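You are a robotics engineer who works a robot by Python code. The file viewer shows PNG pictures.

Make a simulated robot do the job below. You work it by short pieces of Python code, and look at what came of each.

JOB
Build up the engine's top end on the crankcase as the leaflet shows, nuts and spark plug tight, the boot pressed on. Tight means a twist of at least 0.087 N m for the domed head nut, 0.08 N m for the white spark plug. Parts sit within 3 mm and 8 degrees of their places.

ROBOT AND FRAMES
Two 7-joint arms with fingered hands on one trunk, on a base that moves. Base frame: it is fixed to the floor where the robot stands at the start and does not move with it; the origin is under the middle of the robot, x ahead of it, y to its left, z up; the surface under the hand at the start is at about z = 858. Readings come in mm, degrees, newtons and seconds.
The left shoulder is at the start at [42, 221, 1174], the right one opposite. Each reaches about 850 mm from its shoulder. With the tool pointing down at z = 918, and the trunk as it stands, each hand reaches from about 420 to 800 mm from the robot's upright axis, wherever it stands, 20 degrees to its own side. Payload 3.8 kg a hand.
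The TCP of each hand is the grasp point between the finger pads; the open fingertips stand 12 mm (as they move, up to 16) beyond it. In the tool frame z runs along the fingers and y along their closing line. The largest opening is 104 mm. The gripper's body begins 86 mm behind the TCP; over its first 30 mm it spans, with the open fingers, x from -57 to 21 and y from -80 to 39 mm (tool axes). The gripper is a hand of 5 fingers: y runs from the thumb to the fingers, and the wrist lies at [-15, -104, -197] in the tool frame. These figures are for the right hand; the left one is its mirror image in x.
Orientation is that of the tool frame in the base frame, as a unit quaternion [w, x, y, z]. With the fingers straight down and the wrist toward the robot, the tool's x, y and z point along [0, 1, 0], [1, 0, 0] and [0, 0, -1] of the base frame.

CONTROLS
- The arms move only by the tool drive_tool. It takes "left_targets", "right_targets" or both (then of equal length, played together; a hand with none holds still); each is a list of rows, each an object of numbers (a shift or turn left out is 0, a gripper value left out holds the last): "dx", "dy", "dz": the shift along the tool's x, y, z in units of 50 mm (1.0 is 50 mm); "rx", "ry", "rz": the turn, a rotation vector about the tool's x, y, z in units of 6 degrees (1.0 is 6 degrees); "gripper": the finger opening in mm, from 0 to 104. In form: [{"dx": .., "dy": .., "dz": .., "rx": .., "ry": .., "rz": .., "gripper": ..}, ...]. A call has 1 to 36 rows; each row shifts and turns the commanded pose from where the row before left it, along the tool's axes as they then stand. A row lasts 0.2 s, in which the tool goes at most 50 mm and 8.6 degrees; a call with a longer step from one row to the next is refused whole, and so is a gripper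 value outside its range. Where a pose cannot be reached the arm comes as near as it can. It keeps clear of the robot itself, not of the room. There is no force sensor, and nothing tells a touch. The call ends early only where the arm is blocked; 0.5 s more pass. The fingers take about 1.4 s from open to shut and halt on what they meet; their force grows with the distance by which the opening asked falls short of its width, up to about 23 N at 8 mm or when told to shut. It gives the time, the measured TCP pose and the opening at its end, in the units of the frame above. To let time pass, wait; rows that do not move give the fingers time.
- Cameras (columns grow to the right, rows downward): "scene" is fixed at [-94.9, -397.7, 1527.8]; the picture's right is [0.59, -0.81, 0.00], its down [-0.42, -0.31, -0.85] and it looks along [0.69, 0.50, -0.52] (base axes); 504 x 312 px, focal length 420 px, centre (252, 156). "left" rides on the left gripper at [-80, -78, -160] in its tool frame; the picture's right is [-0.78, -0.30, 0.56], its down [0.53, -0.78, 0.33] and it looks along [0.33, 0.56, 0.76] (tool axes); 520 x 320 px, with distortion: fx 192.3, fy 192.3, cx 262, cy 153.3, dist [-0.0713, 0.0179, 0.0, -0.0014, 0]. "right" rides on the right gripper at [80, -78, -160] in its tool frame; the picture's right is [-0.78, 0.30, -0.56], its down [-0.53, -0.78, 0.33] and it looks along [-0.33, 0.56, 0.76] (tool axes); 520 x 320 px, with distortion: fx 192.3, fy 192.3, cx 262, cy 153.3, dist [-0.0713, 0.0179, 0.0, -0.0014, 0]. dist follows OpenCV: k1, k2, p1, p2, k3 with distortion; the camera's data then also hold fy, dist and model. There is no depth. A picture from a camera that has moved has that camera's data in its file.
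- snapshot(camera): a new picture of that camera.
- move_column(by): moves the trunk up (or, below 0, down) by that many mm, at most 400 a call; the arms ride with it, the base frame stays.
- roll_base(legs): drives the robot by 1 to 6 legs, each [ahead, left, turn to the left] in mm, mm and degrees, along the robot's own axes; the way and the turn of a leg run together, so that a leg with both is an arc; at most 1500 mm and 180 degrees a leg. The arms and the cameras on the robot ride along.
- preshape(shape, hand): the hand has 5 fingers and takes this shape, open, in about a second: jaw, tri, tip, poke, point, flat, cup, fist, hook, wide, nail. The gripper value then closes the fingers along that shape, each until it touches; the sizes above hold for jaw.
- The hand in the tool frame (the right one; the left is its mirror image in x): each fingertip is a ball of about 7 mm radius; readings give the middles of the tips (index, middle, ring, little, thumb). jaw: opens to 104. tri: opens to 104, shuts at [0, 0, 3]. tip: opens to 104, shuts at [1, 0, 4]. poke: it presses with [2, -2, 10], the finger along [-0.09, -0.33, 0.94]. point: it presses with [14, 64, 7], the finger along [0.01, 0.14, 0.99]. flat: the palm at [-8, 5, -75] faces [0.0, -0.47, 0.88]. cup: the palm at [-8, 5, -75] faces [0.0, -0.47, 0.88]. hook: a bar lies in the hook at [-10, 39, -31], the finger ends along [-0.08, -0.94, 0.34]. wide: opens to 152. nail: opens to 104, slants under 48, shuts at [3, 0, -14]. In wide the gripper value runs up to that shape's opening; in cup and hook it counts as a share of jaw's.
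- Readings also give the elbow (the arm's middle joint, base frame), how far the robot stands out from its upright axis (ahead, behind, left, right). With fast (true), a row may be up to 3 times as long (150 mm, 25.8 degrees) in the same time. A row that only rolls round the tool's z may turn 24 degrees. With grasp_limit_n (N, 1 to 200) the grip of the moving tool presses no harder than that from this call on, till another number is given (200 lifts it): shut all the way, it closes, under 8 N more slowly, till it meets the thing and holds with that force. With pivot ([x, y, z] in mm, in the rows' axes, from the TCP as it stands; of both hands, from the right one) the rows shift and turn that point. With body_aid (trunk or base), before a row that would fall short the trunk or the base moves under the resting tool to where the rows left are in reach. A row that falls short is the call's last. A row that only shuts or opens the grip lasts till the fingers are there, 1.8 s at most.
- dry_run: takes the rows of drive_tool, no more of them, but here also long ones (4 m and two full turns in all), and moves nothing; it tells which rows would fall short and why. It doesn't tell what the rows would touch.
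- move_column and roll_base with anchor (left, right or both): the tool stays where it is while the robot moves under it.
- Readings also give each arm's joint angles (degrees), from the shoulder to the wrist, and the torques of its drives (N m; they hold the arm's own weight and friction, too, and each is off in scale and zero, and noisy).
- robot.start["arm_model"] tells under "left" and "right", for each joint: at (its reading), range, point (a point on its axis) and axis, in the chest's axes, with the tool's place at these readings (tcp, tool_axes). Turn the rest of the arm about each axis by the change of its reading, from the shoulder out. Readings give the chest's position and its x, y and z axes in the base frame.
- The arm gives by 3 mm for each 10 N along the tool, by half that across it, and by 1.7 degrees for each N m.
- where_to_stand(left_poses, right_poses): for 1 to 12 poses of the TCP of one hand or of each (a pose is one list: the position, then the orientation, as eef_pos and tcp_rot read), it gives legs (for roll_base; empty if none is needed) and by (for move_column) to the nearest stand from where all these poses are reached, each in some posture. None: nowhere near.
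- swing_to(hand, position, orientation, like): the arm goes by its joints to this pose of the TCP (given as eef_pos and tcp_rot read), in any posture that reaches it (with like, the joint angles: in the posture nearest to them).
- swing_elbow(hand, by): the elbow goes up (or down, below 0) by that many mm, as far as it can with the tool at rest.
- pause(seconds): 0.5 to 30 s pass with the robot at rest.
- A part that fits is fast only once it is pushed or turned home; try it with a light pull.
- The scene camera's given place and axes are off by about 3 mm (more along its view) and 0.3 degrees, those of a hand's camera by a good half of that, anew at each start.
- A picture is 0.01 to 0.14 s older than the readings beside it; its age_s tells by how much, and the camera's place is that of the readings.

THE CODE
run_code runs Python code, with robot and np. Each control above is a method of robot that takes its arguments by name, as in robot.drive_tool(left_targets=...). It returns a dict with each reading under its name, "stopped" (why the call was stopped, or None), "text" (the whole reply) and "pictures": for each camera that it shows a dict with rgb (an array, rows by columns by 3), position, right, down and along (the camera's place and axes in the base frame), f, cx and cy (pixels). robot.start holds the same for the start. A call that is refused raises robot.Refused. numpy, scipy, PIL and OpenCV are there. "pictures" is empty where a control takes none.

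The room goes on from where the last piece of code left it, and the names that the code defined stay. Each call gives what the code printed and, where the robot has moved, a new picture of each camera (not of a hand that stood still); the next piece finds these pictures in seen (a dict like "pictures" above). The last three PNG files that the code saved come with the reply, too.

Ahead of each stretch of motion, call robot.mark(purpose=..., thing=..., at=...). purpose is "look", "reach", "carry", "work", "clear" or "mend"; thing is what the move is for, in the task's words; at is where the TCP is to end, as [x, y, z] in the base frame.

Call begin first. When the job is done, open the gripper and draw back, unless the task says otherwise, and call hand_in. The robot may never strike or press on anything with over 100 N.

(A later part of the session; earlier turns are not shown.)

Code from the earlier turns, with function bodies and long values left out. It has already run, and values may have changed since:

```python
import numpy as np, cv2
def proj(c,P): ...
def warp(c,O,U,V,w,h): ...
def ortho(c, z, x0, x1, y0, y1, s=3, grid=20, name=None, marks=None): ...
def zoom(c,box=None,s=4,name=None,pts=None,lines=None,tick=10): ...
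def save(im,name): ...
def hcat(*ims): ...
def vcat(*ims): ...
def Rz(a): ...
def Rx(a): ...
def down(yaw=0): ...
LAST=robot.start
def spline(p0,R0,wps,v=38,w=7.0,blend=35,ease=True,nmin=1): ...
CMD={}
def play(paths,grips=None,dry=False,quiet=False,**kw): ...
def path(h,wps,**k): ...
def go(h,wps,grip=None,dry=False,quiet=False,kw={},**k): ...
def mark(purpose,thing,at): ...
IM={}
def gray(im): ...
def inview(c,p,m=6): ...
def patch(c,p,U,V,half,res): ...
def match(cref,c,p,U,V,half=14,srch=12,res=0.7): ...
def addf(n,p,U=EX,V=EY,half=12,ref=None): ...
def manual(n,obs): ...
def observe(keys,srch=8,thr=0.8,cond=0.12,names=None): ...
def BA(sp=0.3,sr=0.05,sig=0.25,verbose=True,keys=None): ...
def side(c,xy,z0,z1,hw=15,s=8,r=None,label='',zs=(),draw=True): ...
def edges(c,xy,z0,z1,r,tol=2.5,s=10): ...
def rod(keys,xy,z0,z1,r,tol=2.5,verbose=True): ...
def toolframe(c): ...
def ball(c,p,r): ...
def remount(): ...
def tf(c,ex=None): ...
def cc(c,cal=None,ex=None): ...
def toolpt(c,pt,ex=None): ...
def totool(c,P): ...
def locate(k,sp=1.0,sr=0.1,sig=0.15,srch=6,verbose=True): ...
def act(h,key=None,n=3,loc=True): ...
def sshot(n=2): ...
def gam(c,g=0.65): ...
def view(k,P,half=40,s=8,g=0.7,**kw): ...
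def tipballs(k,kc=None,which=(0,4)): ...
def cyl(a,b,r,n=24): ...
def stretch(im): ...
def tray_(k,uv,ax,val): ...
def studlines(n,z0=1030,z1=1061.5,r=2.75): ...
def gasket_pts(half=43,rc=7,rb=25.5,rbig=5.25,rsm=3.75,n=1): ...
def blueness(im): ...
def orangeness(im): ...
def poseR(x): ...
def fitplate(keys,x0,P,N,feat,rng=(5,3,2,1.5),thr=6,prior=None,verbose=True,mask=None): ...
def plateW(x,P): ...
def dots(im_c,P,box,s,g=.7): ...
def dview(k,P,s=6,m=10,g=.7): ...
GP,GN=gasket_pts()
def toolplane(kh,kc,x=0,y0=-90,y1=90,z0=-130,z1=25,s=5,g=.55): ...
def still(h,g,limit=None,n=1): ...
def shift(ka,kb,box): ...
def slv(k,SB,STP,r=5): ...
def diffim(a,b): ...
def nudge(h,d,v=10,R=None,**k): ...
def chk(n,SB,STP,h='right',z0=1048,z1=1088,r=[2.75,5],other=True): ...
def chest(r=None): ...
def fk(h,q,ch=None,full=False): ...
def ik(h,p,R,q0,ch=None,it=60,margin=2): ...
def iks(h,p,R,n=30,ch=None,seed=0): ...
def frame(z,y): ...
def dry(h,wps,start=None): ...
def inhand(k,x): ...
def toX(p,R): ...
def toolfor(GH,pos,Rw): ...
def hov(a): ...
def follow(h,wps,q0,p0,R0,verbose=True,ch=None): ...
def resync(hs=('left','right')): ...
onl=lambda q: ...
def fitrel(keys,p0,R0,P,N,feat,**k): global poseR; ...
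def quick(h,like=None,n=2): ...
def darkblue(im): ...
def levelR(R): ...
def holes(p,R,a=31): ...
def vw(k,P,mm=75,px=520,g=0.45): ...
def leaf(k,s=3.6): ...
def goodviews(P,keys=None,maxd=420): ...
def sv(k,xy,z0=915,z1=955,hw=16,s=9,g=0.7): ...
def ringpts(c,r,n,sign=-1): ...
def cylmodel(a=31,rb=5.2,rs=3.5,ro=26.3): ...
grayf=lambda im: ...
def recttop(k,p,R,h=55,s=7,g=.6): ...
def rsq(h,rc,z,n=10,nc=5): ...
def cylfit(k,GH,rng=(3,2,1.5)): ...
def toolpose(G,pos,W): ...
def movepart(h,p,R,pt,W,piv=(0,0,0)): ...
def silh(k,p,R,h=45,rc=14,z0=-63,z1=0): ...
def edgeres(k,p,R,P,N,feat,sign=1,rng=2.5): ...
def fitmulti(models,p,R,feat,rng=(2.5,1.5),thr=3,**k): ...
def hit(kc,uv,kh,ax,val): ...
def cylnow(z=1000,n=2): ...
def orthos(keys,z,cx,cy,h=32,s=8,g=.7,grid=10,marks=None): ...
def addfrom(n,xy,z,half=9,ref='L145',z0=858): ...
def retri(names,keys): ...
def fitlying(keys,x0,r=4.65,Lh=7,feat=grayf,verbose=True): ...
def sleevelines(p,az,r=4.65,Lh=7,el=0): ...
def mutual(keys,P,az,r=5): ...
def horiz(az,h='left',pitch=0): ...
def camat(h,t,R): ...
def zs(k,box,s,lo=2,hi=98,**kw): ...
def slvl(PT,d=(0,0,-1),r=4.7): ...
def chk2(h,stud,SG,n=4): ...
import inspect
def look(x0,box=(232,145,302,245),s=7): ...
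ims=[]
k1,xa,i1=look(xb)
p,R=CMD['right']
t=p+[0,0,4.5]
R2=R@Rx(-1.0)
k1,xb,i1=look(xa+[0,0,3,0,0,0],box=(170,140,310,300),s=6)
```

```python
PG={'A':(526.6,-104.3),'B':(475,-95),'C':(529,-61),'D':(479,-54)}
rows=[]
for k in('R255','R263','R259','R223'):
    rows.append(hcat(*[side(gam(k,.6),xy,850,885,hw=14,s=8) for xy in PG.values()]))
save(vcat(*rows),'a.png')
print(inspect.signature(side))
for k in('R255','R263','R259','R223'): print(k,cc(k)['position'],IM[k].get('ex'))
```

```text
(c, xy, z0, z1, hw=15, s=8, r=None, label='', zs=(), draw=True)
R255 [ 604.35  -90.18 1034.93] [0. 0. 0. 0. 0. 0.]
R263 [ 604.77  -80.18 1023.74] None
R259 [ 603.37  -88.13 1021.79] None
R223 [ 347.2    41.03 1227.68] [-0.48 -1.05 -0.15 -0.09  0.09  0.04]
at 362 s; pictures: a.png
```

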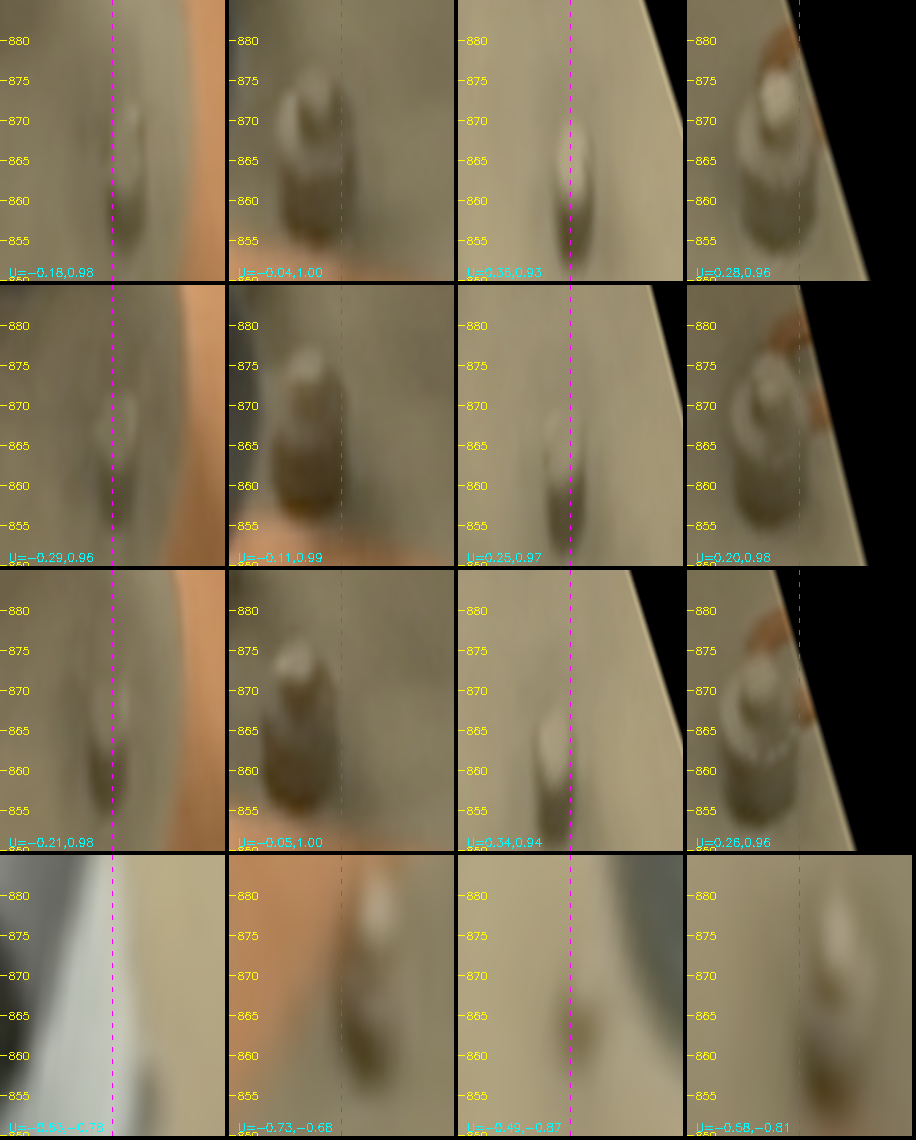

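```python
p,R=CMD['right'];t=p+[0,0,19]
mark('carry','orange gasket',t)
go('right',[(t,None)],v=8,ease=False);print(LAST['right_fingertips'][0],LAST['right_fingertips'][4])
k1,xc,i1=look(xb+[0,0,18.5,0,0,0],box=(170,140,310,300),s=6);save(i1,'a.png')
```

```text
right pos [ 515.2 -156.8  874.6] err [-0.16 -2.62  0.3 ] rot err [-0.11 -0.06 -0.18] grip 0.0 nail q [  65.   46.  -84.   90. -134.  106.  -41.]
t 362.9 stopped None
[3.6, 4.4, -12.9] [1.8, -7.8, -14.4]
plate [ 520.04 -126.24  857.9    -0.06   -0.3    86.62] n [('R269', 100)] med 0.24 sd [0.12 0.06 0.26 0.33 0.43 0.11]
R269 rim in tool [ 3.04  2.94 16.97] far [  1.6  -65.51  14.78]
at 363 s; pictures: scene, right, a.png
```

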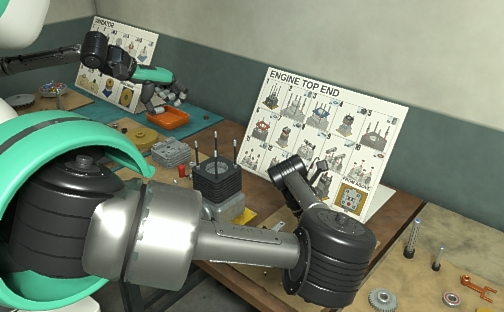

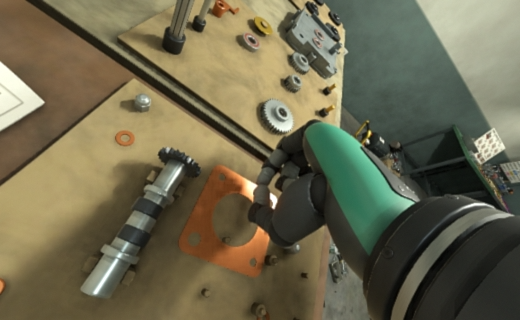

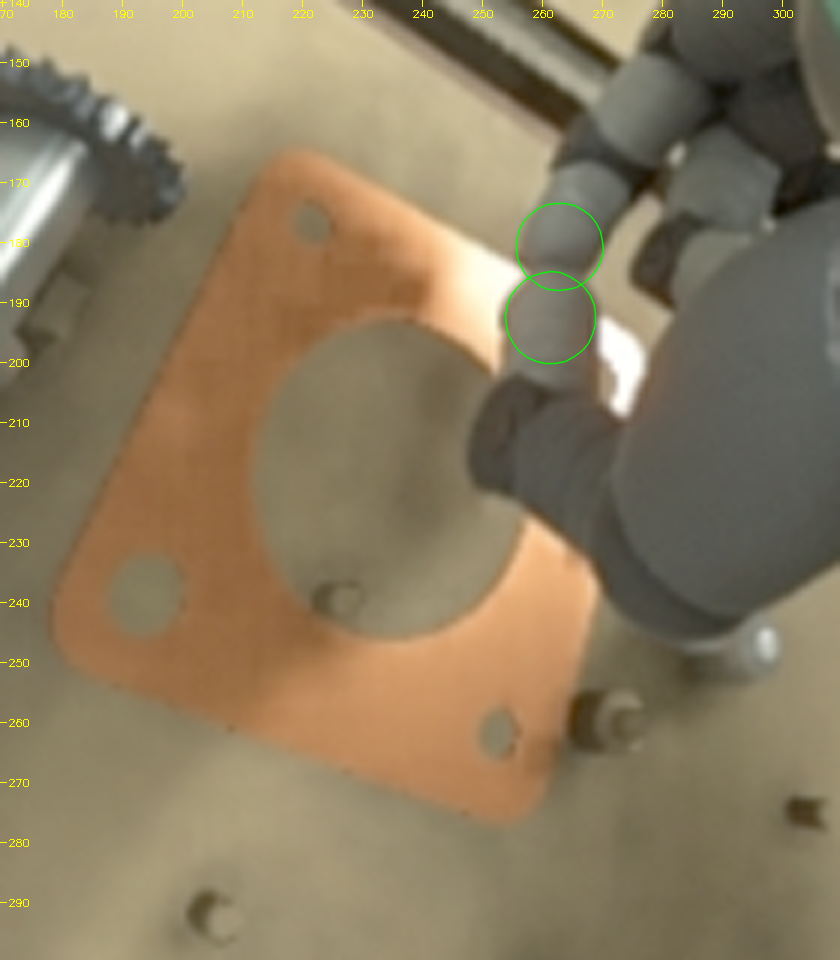

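```python
p,R=CMD['right'];R0_=down(86.6-180)@Rx(0.3)
rim=plateW(xc,[[-34.25,0,0]])[0];tt=totool(k1,rim)
p1=p+R@np.array([tt[0]-3,tt[1]+0.6,0]);t=np.array([p1[0],p1[1],845.5]);print(t)
mark('mend','orange gasket',t)
ps=path('right',[(np.array([p1[0],p1[1],862]),R0_)],nmin=2,ease=False)+[(np.array([p1[0],p1[1],z]),R0_) for z in(856,851,847.5,845.5)]
play({'right':ps},{'right':[22]})
kr,x2,i1=look(xc,box=(190,145,310,310),s=6);print(LAST['right_fingertips'][0],LAST['right_fingertips'][4])
save(hcat(i1,ortho(gam(kr,.6),858,440,580,-190,-40,s=6)),'a.png')
```

```text
[ 515.13 -157.71  845.5 ]
right pos [ 513.4 -161.5  850.3] err [-1.73 -3.79  4.8 ] rot err [-0.65 -0.32 -0.15] grip 22.7 nail q [  63.   46.  -85.   88. -135.  101.  -41.]
t 364.6 stopped None
plate [ 519.79 -126.74  859.21   -0.37   -0.15   86.59] n [('R270', 111)] med 0.21 sd [0.09 0.04 0.18 0.23 0.24 0.08]
R270 rim in tool [ 4.39 -0.79 -8.79] far [  4.   -69.29  -9.46]
[2.9, 18.3, -14.4] [1.9, -18.1, -15.8]
at 365 s; pictures: scene, right, a.png
```

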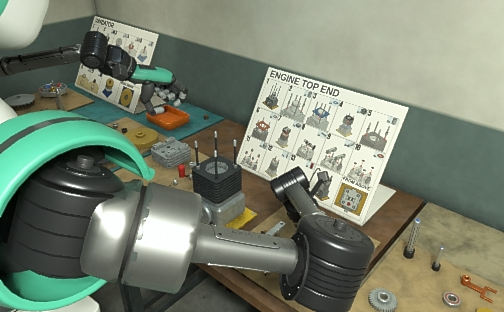

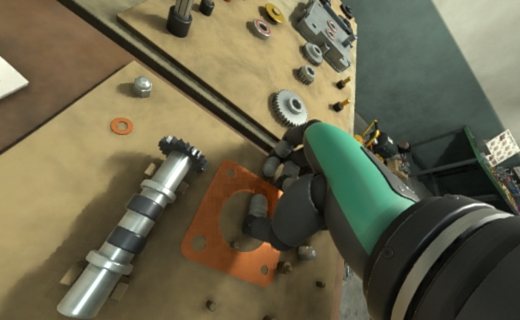

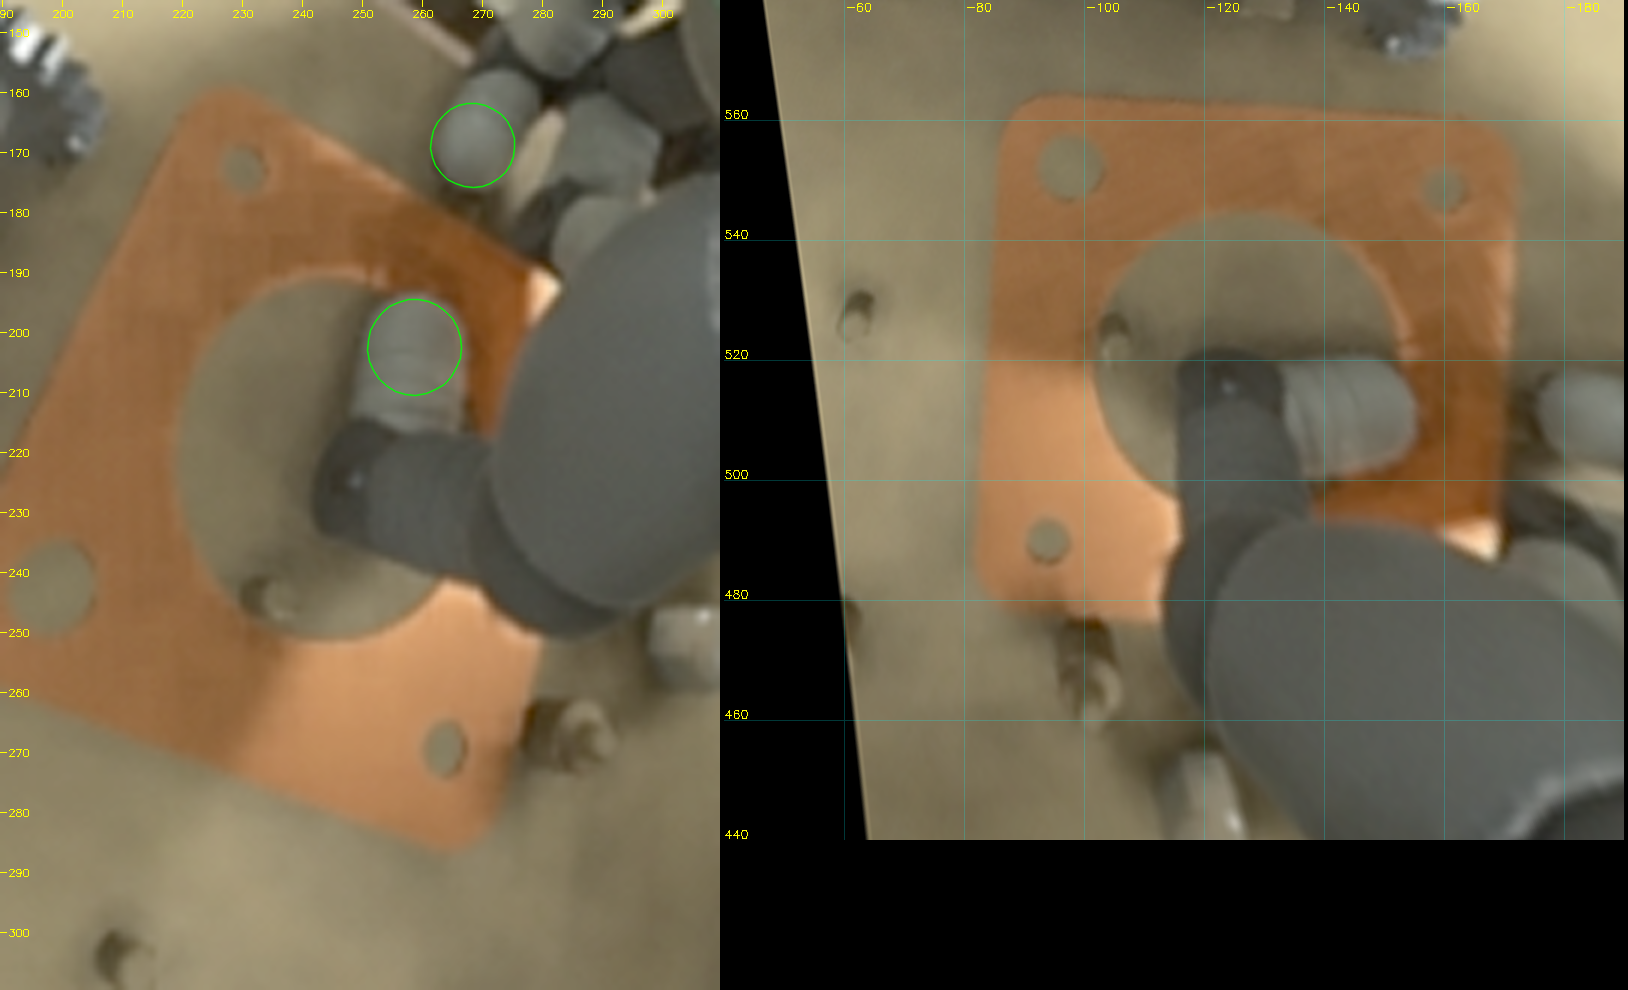

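```python
p,R=CMD['right'];p=p+R@np.array([1.8,0,0])
sh=np.array([-18,44.,0])
ps=[(p,R)]*4+[(p+d,R) for d in(np.array([0.3,1,9.]),np.array([.5,7,19.]),np.array([-4,26,25.]),sh*.93+[0,0,25],sh+[0,0,20])]
mark('carry','orange gasket',ps[-1][0])
play({'right':ps},{'right':[22,0,0,0]},grasp_limit_n=5)
print(LAST['right_fingertips'][0],LAST['right_fingertips'][4])
kr=quick('right');save(zoom(gam(kr,.6),(150,120,330,320),s=5),'a.png')
```

```text
right pos [ 498.1 -114.9  868.6] err [-0.83 -1.09  3.1 ] rot err [-0.19 -0.1  -0.27] grip 0.2 nail q [  67.   44.  -88.   94. -131.  106.  -34.]
t 366.9 stopped None
[4.5, 4.0, -13.6] [3.0, -7.4, -14.7]
at 367 s; pictures: scene, right, a.png
```

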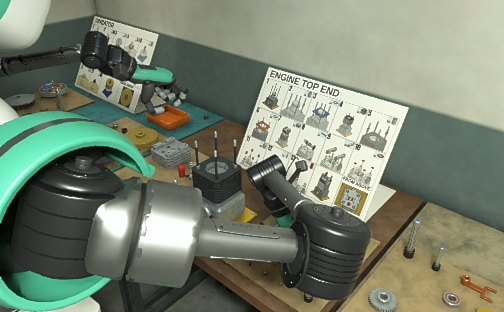

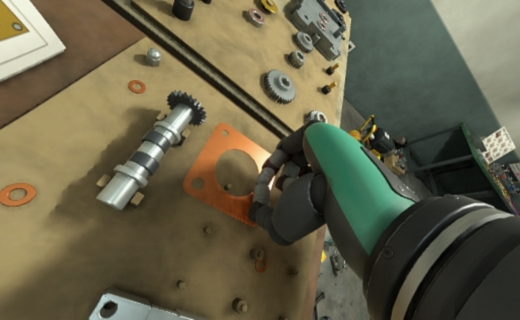

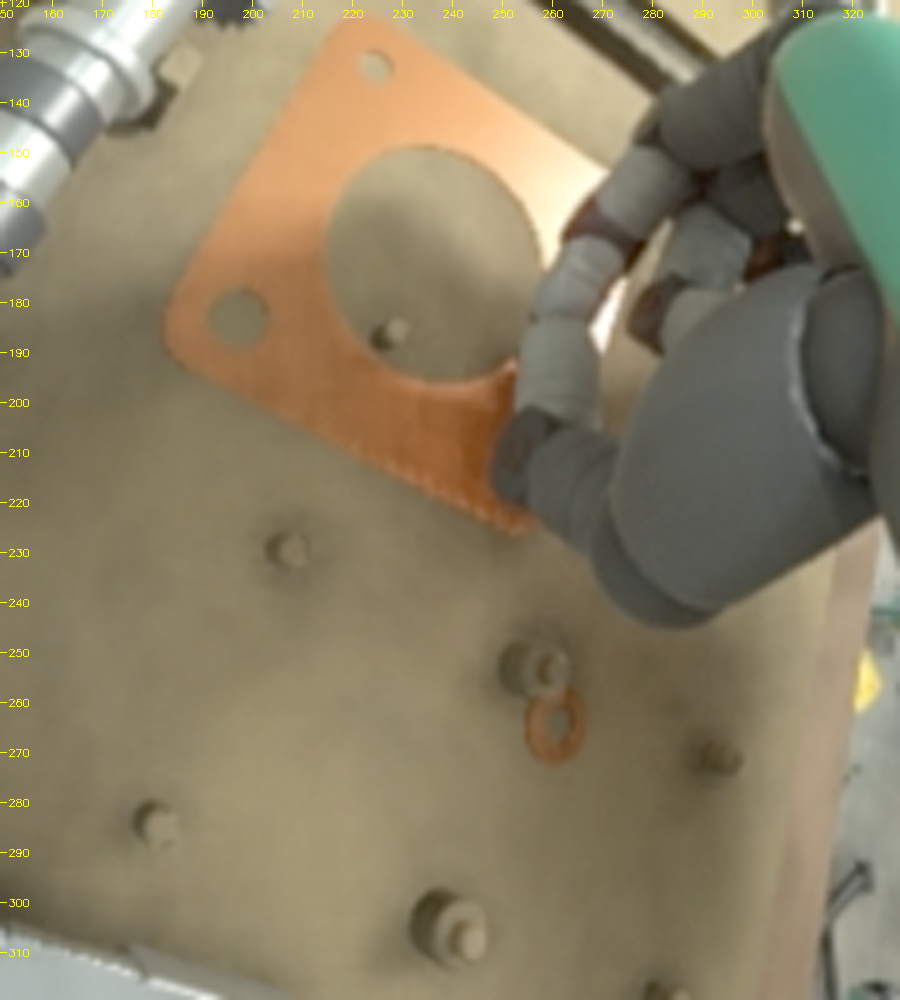

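```python
xc=fitplate([kr],x2,GP,GN,orangeness)
pairs=[]
for a in IM:
    if a[0] in 'LR' and a[1:].isdigit() and 186<int(a[1:])<256:
        for d in(-1,1,-2,2):
            b=('R' if a[0]=='L' else 'L')+str(int(a[1:])+d)
            if b in IM and abs(IM[b]['tips'][0][2]+14)<2:
                c=cc(a);P=toolpt(IM[b],[0,0,-10])
                if inview(c,P,15):
                    v=totool(b,c['position']);print(a,b,'cam in tool',np.round(v),'dist %.0f'%np.linalg.norm(v),'px',proj(c,P).round(),IM[b]['tips'][0],IM[b]['tips'][4]);pairs.append((a,b))
                break
```

```text
plate [ 520.25 -126.6   857.75   -2.3     0.78   86.96] n [('R271', 94)] med 0.20 sd [0.1  0.16 0.33 0.38 0.32 0.12]
R196 L198 cam in tool [-243.  -38. -366.] dist 441 px [18. 93.] [ -1.7  18.9 -13.3] [ -1.8 -19.8 -14.3]
R199 L198 cam in tool [-243.  -38. -366.] dist 441 px [18. 93.] [ -1.7  18.9 -13.3] [ -1.8 -19.8 -14.3]
R203 L202 cam in tool [-239.  -55. -399.] dist 468 px [ 28. 106.] [ -3.7  18.9 -14. ] [ -2.9 -19.2 -14.2]
R207 L206 cam in tool [-230. -108. -397.] dist 471 px [ 25. 101.] [ -2.3  17.2 -12.3] [ -2.9 -19.2 -14.2]
R209 L208 cam in tool [-230. -110. -397.] dist 472 px [ 26. 101.] [ -3.2  11.2 -14.4] [ -2.6 -13.1 -15.5]
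R211 L210 cam in tool [-229. -110. -377.] dist 454 px [19. 94.] [ -3.    9.9 -13.6] [ -2.3 -12.9 -14.8]
R220 L219 cam in tool [-152. -155.  142.] dist 259 px [155.  56.] [ -3.5   7.6 -14.1] [ -3.  -11.6 -15.1]
R223 L222 cam in tool [-152. -155.  142.] dist 259 px [155.  56.] [ -3.5   7.6 -14.1] [ -3.  -11.6 -15.1]
R225 L224 cam in tool [-154. -155.  147.] dist 264 px [153.  59.] [ -3.5   7.6 -14.1] [ -3.  -11.6 -15.1]
R227 L226 cam in tool [-160. -155.  147.] dist 266 px [151.  63.] [ -3.5   7.6 -14.1] [ -3.  -11.6 -15.1]
R229 L228 cam in tool [-164. -154.  146.] dist 269 px [151.  67.] [ -3.5   7.6 -14.1] [ -3.  -11.6 -15.1]
R230 L228 cam in tool [-164. -155.  146.] dist 269 px [151.  67.] [ -3.5   7.6 -14.1] [ -3.  -11.6 -15.1]
L237 R239 cam in tool [ -99. -129. -154.] dist 224 px [213. 200.] [  3.2  19.2 -13.9] [  1.8 -19.5 -14.4]
L238 R239 cam in tool [  86.  -78. -135.] dist 178 px [244. 174.] [  3.2  19.2 -13.9] [  1.8 -19.5 -14.4]
R239 L238 cam in tool [ -79.  -74. -186.] dist 215 px [248. 188.] [ -1.6  19.4 -13.1] [ -1.8 -19.6 -14.4]
R240 L238 cam in tool [ -78.  -78. -160.] dist 194 px [264. 185.] [ -1.6  19.4 -13.1] [ -1.8 -19.6 -14.4]
L242 R241 cam in tool [ -43. -130. -351.] dist 377 px [325. 290.] [  4.2   7.9 -13.5] [  2.6 -11.3 -14.8]
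R243 L242 cam in tool [-344.   95.  -51.] dist 360 px [185. 210.] [ -1.6  19.4 -13.1] [ -1.8 -19.6 -14.4]
R245 L246 cam in tool [-342.   94.  -42.] dist 358 px [185. 211.] [ -1.6  19.4 -13.1] [ -1.8 -19.6 -14.4]
L246 R245 cam in tool [ 149. -148.  160.] dist 264 px [376.  56.] [  4.2   7.9 -13.5] [  2.6 -11.3 -14.8]
R247 L246 cam in tool [-342.   94.  -39.] dist 357 px [184. 211.] [ -1.6  19.4 -13.1] [ -1.8 -19.6 -14.4]
L248 R247 cam in tool [ 151. -148.  160.] dist 265 px [376.  57.] [  4.2   7.9 -13.5] [  2.6 -11.3 -14.8]
R249 L248 cam in tool [-342.   93.  -33.] dist 356 px [181. 209.] [ -1.6  19.4 -13.1] [ -1.8 -19.6 -14.4]
L250 R249 cam in tool [ 158. -148.  160.] dist 269 px [377.  62.] [  4.2   7.9 -13.5] [  2.6 -11.3 -14.8]
R251 L250 cam in tool [-342.   91.  -23.] dist 355 px [175. 207.] [ -1.6  19.4 -13.1] [ -1.8 -19.6 -14.4]
L252 R251 cam in tool [ 167. -149.  160.] dist 276 px [379.  68.] [  4.2   7.9 -13.5] [  3.4 -12.4 -14.7]
L253 R251 cam in tool [ 167. -149.  160.] dist 276 px [379.  68.] [  4.2   7.9 -13.5] [  3.4 -12.4 -14.7]
at 367 s; pictures: none, as the robot has not moved
```

```python
def toolplane(a,b,xp,y0,y1,z0,z1,s=12,g=.6):
    p,R=tf(b);c=gam(a,g)
    return warp(c,p+R@np.array([xp,y0,z0]),R[:,1]/s,R[:,2]/s,int((y1-y0)*s),int((z1-z0)*s))
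def gridim(im,y0,z0,s,step=5):
    im=im.copy()
    for y in range(int(np.ceil(y0/step)*step),int(y0+im.shape[1]/s),step):
        u=int((y-y0)*s);cv2.line(im,(u,0),(u,8),(255,255,0),1);cv2.putText(im,str(y),(u-8,20),0,.35,(255,255,0),1)
    for z in range(int(np.ceil(z0/step)*step),int(z0+im.shape[0]/s),step):
        v=int((z-z0)*s);cv2.line(im,(0,v),(8,v),(255,255,0),1);cv2.putText(im,str(z),(10,v+4),0,.35,(255,255,0),1)
    return im
s=10
ims=[toolplane(a,b,-2,-60,50,-50,10,s).astype(np.float32) for a,b in(('R243','L242'),('R245','L246'),('R247','L246'),('R249','L248'),('R251','L250'))]
m=np.mean(ims,0);m=np.clip((m-m.min())/(np.percentile(m,99)-m.min())*255,0,255).astype(np.uint8)
m=gridim(m,-60,-50,s)
for y,z in((19.4,-13.6),(-19.6,-14.5)): cv2.circle(m,(int((y+60)*s),int((z+50)*s)),7*s,(0,255,0),1)
ims2=[toolplane(a,b,-3,-60,50,-50,10,s).astype(np.float32) for a,b in(('R220','L219'),('R223','L222'))]
m2=gridim(np.mean(ims2,0).astype(np.uint8),-60,-50,s)
for y,z in((7.6,-14),(-11.8,-14.8)): cv2.circle(m2,(int((y+60)*s),int((z+50)*s)),3,(0,255,0),1)
save(vcat(m,m2),'a.png')
```

```text
at 367 s; pictures: a.png
```

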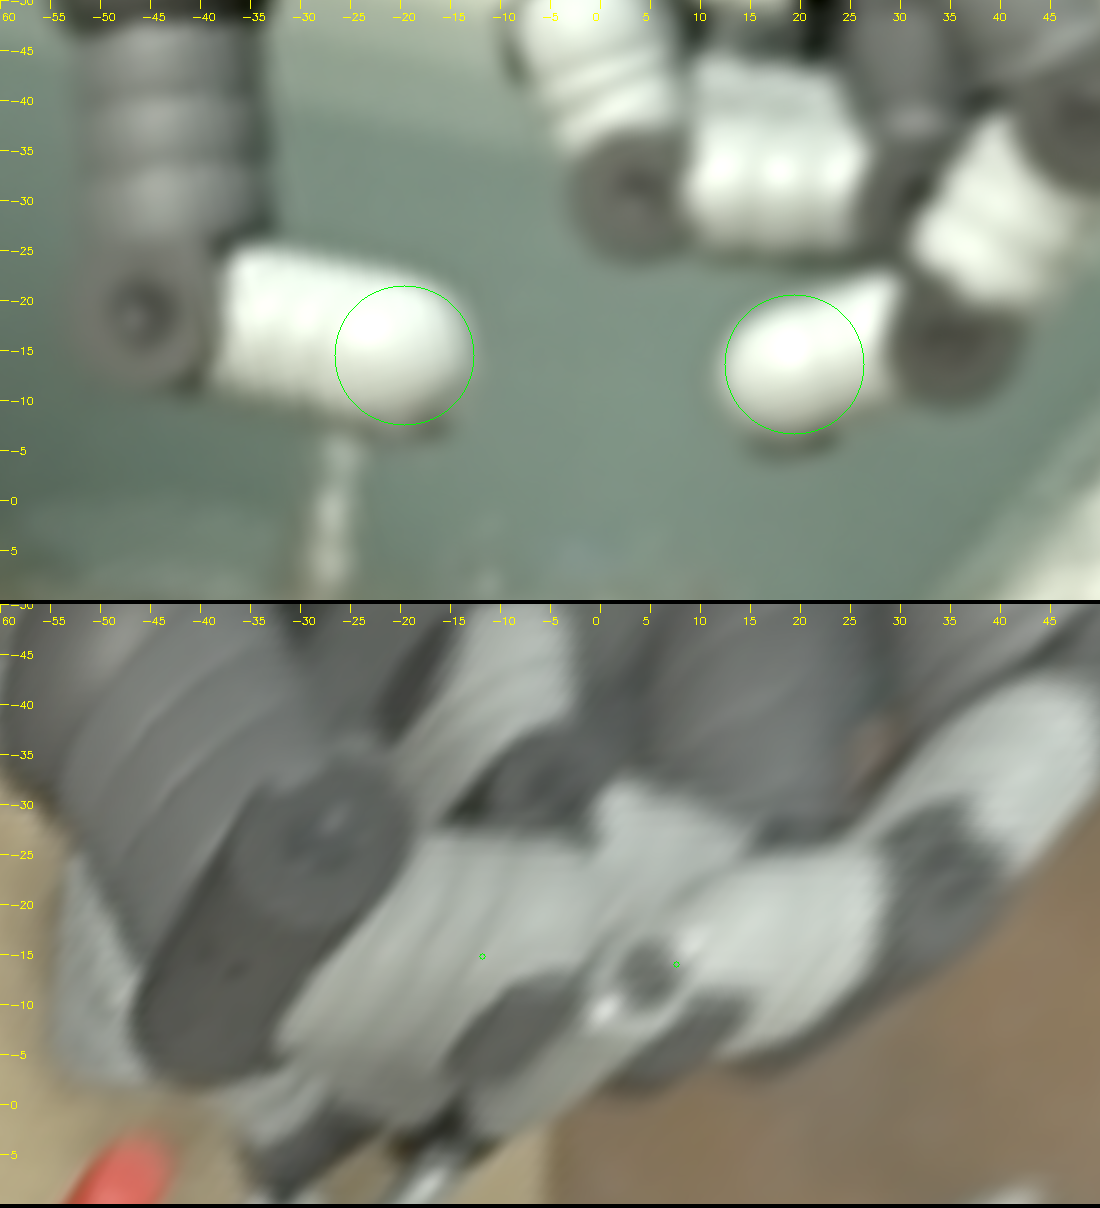

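```python
p,R=CMD['right'];R0_=down(86.8-180)@Rx(-1.0)
t=np.array([516.8,-157.9,844.8])
mark('mend','orange gasket',t)
ps=path('right',[(np.array([t[0],t[1],863]),R0_)],v=24)+[(np.array([t[0],t[1],z]),R0_) for z in(856,851,847,844.8)]
play({'right':ps},{'right':[22]})
kr,x2,i1=look(x2);print(LAST['right_fingertips'][0],LAST['right_fingertips'][4])
save(i1,'a.png')
```

```text
right pos [ 515.8 -160.2  850.2] err [-1.  -2.3  5.4] rot err [-0.16 -0.48  0.11] grip 23.0 nail q [  66.   46.  -90.   88. -133.  100.  -40.]
t 368.8 stopped None
plate [ 519.68 -125.5   858.72   -0.04    0.03   86.81] n [('R272', 107)] med 0.23 sd [0.1  0.05 0.19 0.25 0.26 0.09]
R272 rim in tool [ 2.02 -0.44 -8.53] far [  2.05 -68.93  -9.87]
[1.7, 19.7, -13.8] [1.9, -19.2, -15.3]
at 369 s; pictures: scene, right, a.png
```

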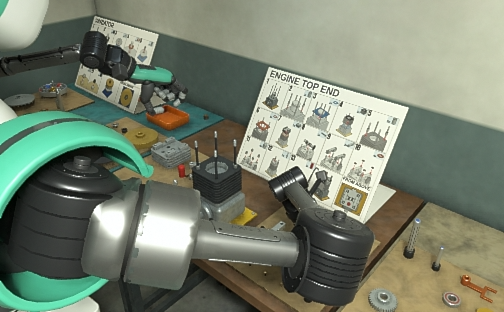

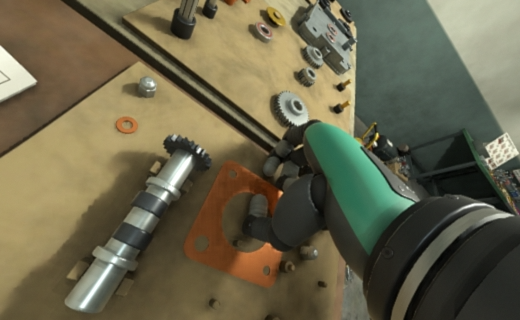

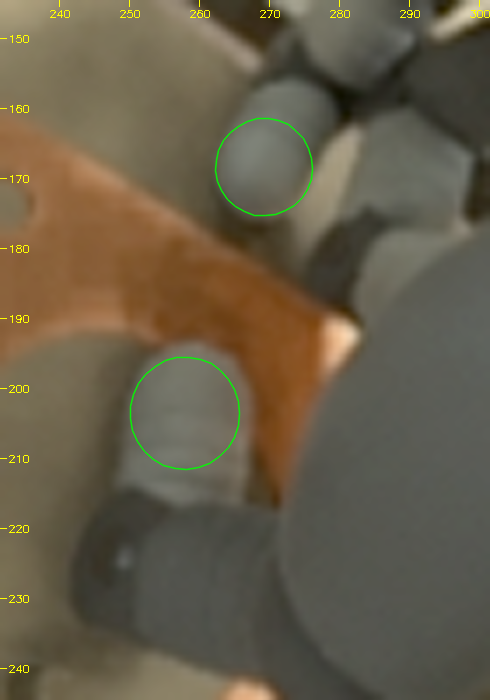

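```python
still('right',0,20,2);k1,xa,i1=look(x2)
save(hcat(zoom(gam('R266',.6),(232,145,302,245),s=7,lines=tipballs('R266')),i1),'a.png')
```

```text
right pos [ 516.6 -159.4  850.6] err [-0.2 -1.5  5.8] rot err [-0.39 -0.36  0.22] grip 14.7 nail q [  66.   46.  -90.   88. -133.  100.  -40.]
t 369.7 stopped None
   tips [3.1, 13.2, -14.7] [-9.0, -3.7, -48.6] [1.9, -16.0, -15.7]
plate [ 520.51 -124.49  859.11   -0.27   -0.19   86.97] n [('R273', 108)] med 0.20 sd [0.1  0.04 0.18 0.25 0.26 0.08]
R273 rim in tool [ 2.13 -0.65 -8.39] far [  2.03 -69.12 -10.08]
at 370 s; pictures: scene, right, a.png
```

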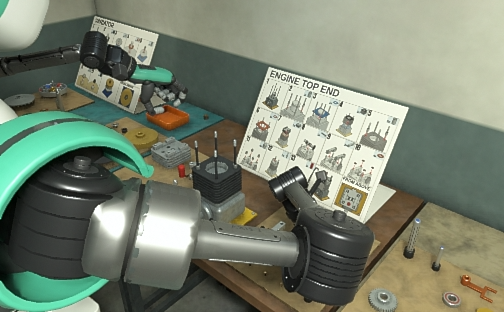

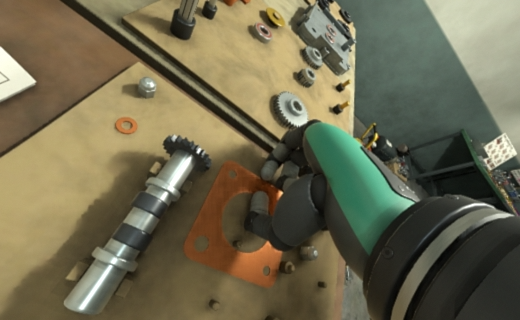

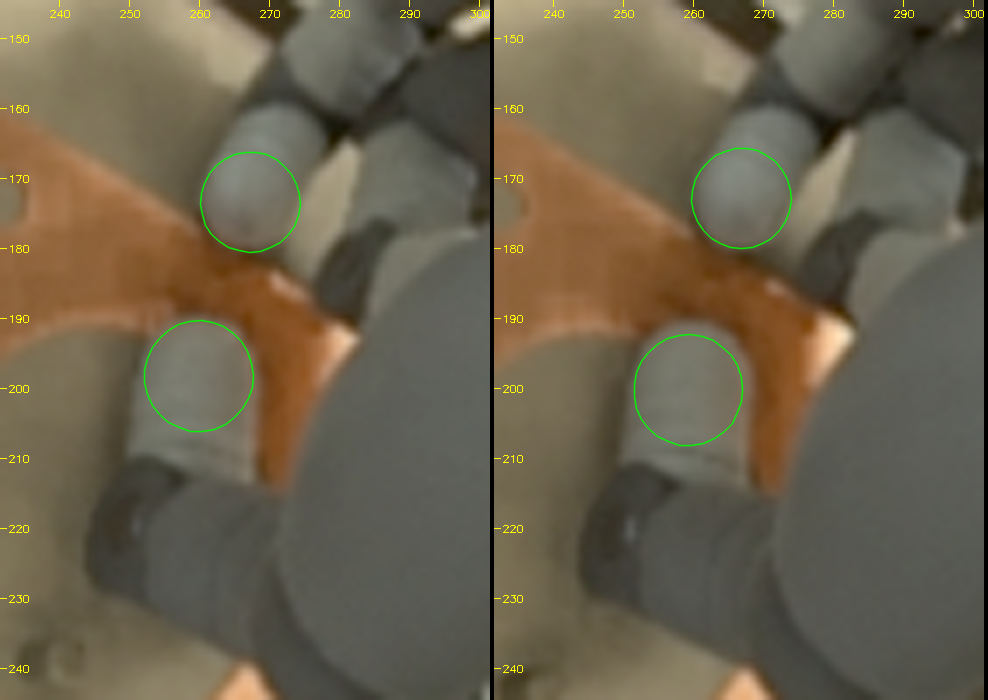

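```python
still('right',0,20,3);k2,xb,i2=look(xa)
save(hcat(i1,i2),'a.png')
print(LAST['text'][-1500:])
```

```text
right pos [ 516.8 -159.   850.9] err [ 0.  -1.1  6.1] rot err [-0.27 -0.36 -0.  ] grip 12.8 nail q [  66.   46.  -90.   88. -133.  101.  -40.]
t 370.8 stopped None
   tips [3.1, 13.2, -14.7] [-8.5, -2.9, -57.7] [2.2, -15.0, -14.7]
plate [ 520.79 -124.37  859.38   -0.67   -0.89   87.17] n [('R274', 107)] med 0.28 sd [0.11 0.05 0.19 0.25 0.29 0.08]
R274 rim in tool [ 2.35 -0.38 -7.94] far [  1.88 -68.84 -10.49]
time_s: 370.8
left_eef_pos: [543.9, 314.7, 1087.4]
left_tcp_rot: [0.092, 0.834, 0.541, 0.058]
left_gripper_width: 24.1
left_shape: nail
left_fingertips: [[-1.6, 19.4, -13.1], [8.2, -4.0, -46.7], [24.2, -6.6, -54.9], [37.2, -9.3, -62.8], [-1.8, -19.6, -14.4]]
left_joint angles: [64.3, 63.9, -59.1, 122.7, 55.5, -58.6, 36.1]
left_joint torques: [10.75, 3.31, 7.96, 1.67, -0.55, 0.79, 0.14]
left_elbow: [208.7, 633.2, 1195.4]
right_eef_pos: [516.8, -159.0, 850.9]
right_tcp_rot: [0.011, 1.0, -0.028, 0.003]
right_gripper_width: 12.8
right_shape: nail
right_fingertips: [[3.1, 13.2, -14.7], [-8.5, -2.9, -57.7], [-24.8, -6.2, -64.8], [-36.2, -6.7, -68.5], [2.2, -15.0, -14.7]]
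right_joint angles: [66.4, 45.7, -89.5, 87.8, -133.2, 100.6, -40.0]
right_joint torques: [8.8, 1.67, 4.71, 1.04, 0.09, -0.09, -0.14]
right_elbow: [271.7, -248.7, 1159.9]
right joints allow a turn about the tool's z of: [240.0, -110.0]
trunk travel left (down, up): [-330.0, 126.0]
robot x, y, heading: [47.3, 161.6, -0.1]
stands out: [548.0, 365.0, 547.0, 476.0]
chest position: [25.7, 161.8, 1258.4]
chest axes: [[0.9991, -0.0025, -0.0431], [0.0024, 1.0, -0.0006], [0.0431, 0.0005, 0.9991]]
at 371 s; pictures: scene, a.png
```

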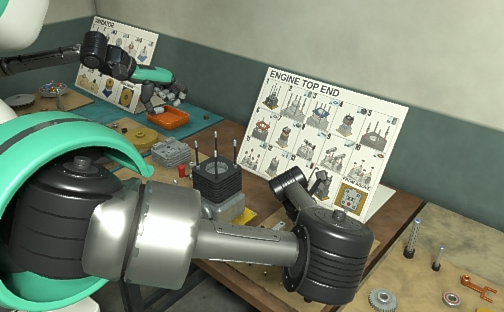

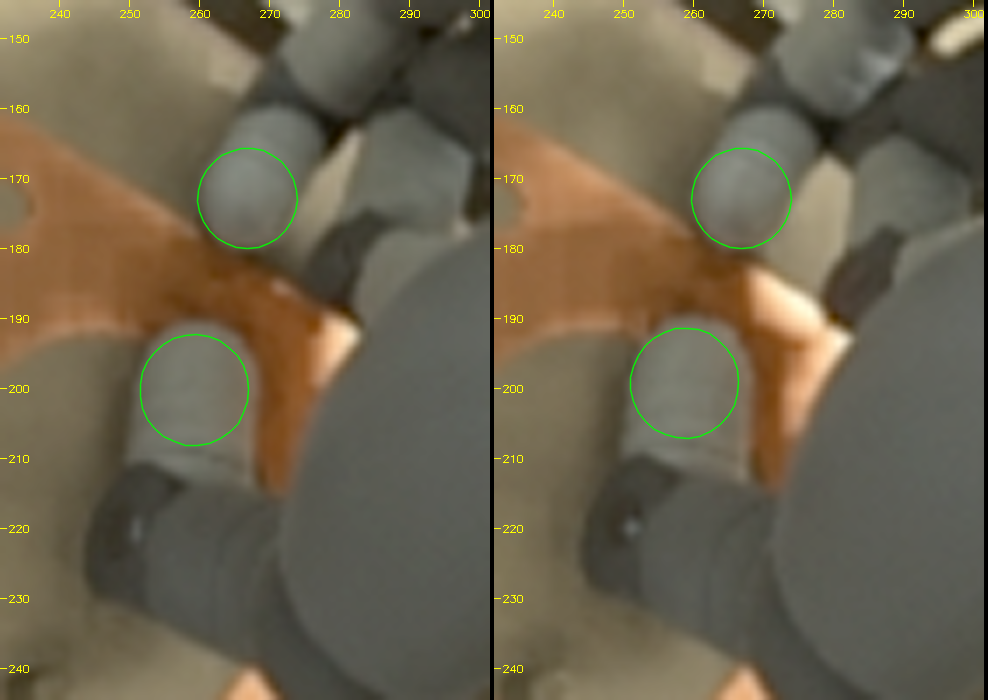

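```python
p,R=CMD['right'];R2=Rz(-15)@R;pv=np.array([2.4,-.6,-8.])
t=p+R@pv-R2@pv+[-1.5,1.0,3.3]
mark('work','orange gasket',t)
go('right',[(p+[0,0,3.3],R),(t,R2)],v=6,w=6,ease=False,blend=0,kw=dict(grasp_limit_n=8));print(LAST['right_fingertips'][0],LAST['right_fingertips'][4])
x0=xb.copy();x0[5]-=15;x0[:2]=plateW(xb,[[-34.25,0,0]])[0][:2]+[-1.5,1]+34.25*np.array([np.cos(np.radians(x0[5])),np.sin(np.radians(x0[5]))])
kr,x2,i1=look(x0,box=(170,140,310,320),s=5)
save(hcat(i1,ortho(gam(kr,.6),858,450,620,-190,-40,s=5)),'a.png')
```

```text
right pos [ 513.5 -158.4  850.7] err [-1.73 -2.15  2.6 ] rot err [-0.37  0.13 -0.22] grip 1.9 nail q [  65.   42.  -86.   80. -128.  106.  -31.]
t 372.1 stopped None
[4.2, 5.0, -15.3] [1.9, -8.2, -16.4]
plate [ 521.61 -125.21  854.68   -8.32    4.45   84.81] n [('R275', 51)] med 0.24 sd [0.14 0.07 0.23 0.33 0.44 0.14]
R275 rim in tool [ 4.7  -0.59 -6.6 ] far [-10.28 -67.32  -2.9 ]
at 372 s; pictures: scene, right, a.png
```

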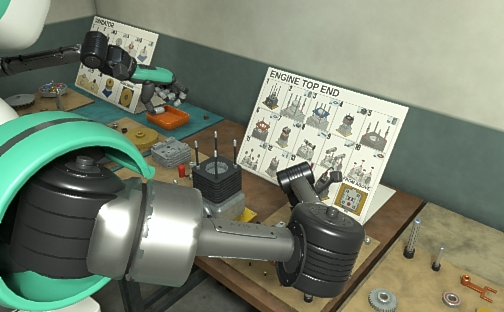

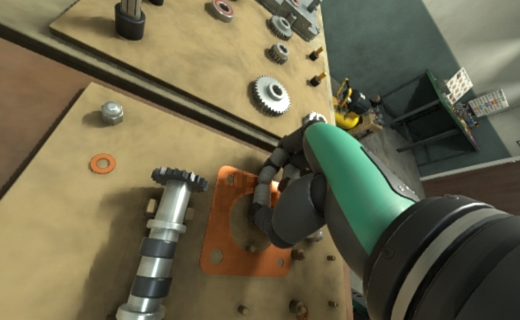

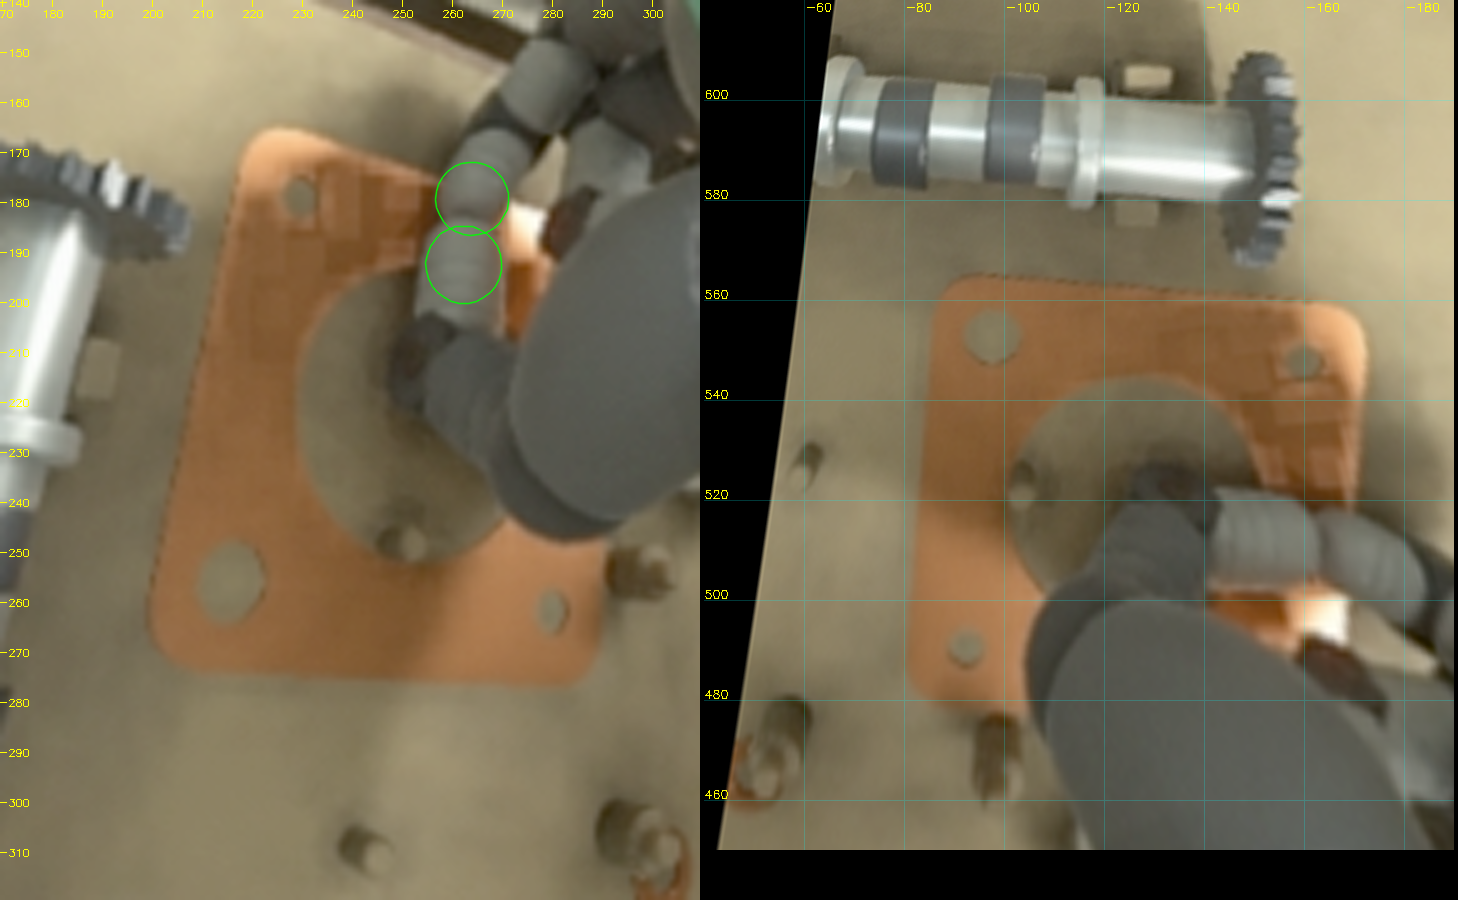

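```python
xc=fitplate([kr],xb,GP,GN,orangeness)
p,R=CMD['right'];R2=down(-106)@Rx(-.5);pv=np.array([2.6,-1.3,0]);off=np.array([-1.5,-2,0])
def at(x,y,z): return np.array([x,y,z])-(R2@pv)*[1,1,0]-off
a=at(538,-125,847.5);b=at(556.5,-124.5,847.8)
mark('work','orange gasket',b)
ps=path('right',[(p+[3,2,10],R2),(a+[0,0,11],R2),(a,R2)],v=14,blend=6)
ps+=spline(a,R2,[(b,R2)],v=6)
play({'right':ps})
kr,x2,i1=look(xc+[15,0,0,0,0,0],box=(170,140,330,320),s=5)
save(hcat(i1,ortho(gam(kr,.6),858,450,620,-190,-40,s=5)),'a.png')
```

```text
plate [ 519.88 -126.05  859.37   -0.31    0.27   85.32] n [('R275', 98)] med 0.20 sd [0.1  0.04 0.17 0.2  0.27 0.1 ]
right pos [ 552.8 -125.3  850.4] err [-2.34 -2.27  2.6 ] rot err [-0.33 -0.14 -0.21] grip 0.0 nail q [  68.   32.  -86.   69. -128.  104.  -35.]
t 374.7 stopped None
plate [ 535.87 -127.23  847.01  -21.27    5.46   86.42] n [('R276', 36)] med 0.28 sd [0.43 0.22 0.82 1.26 0.81 0.38]
R276 rim in tool [-9.43 40.1   0.8 ] far [-22.06 -27.03   5.91]
at 375 s; pictures: scene, right, a.png
```

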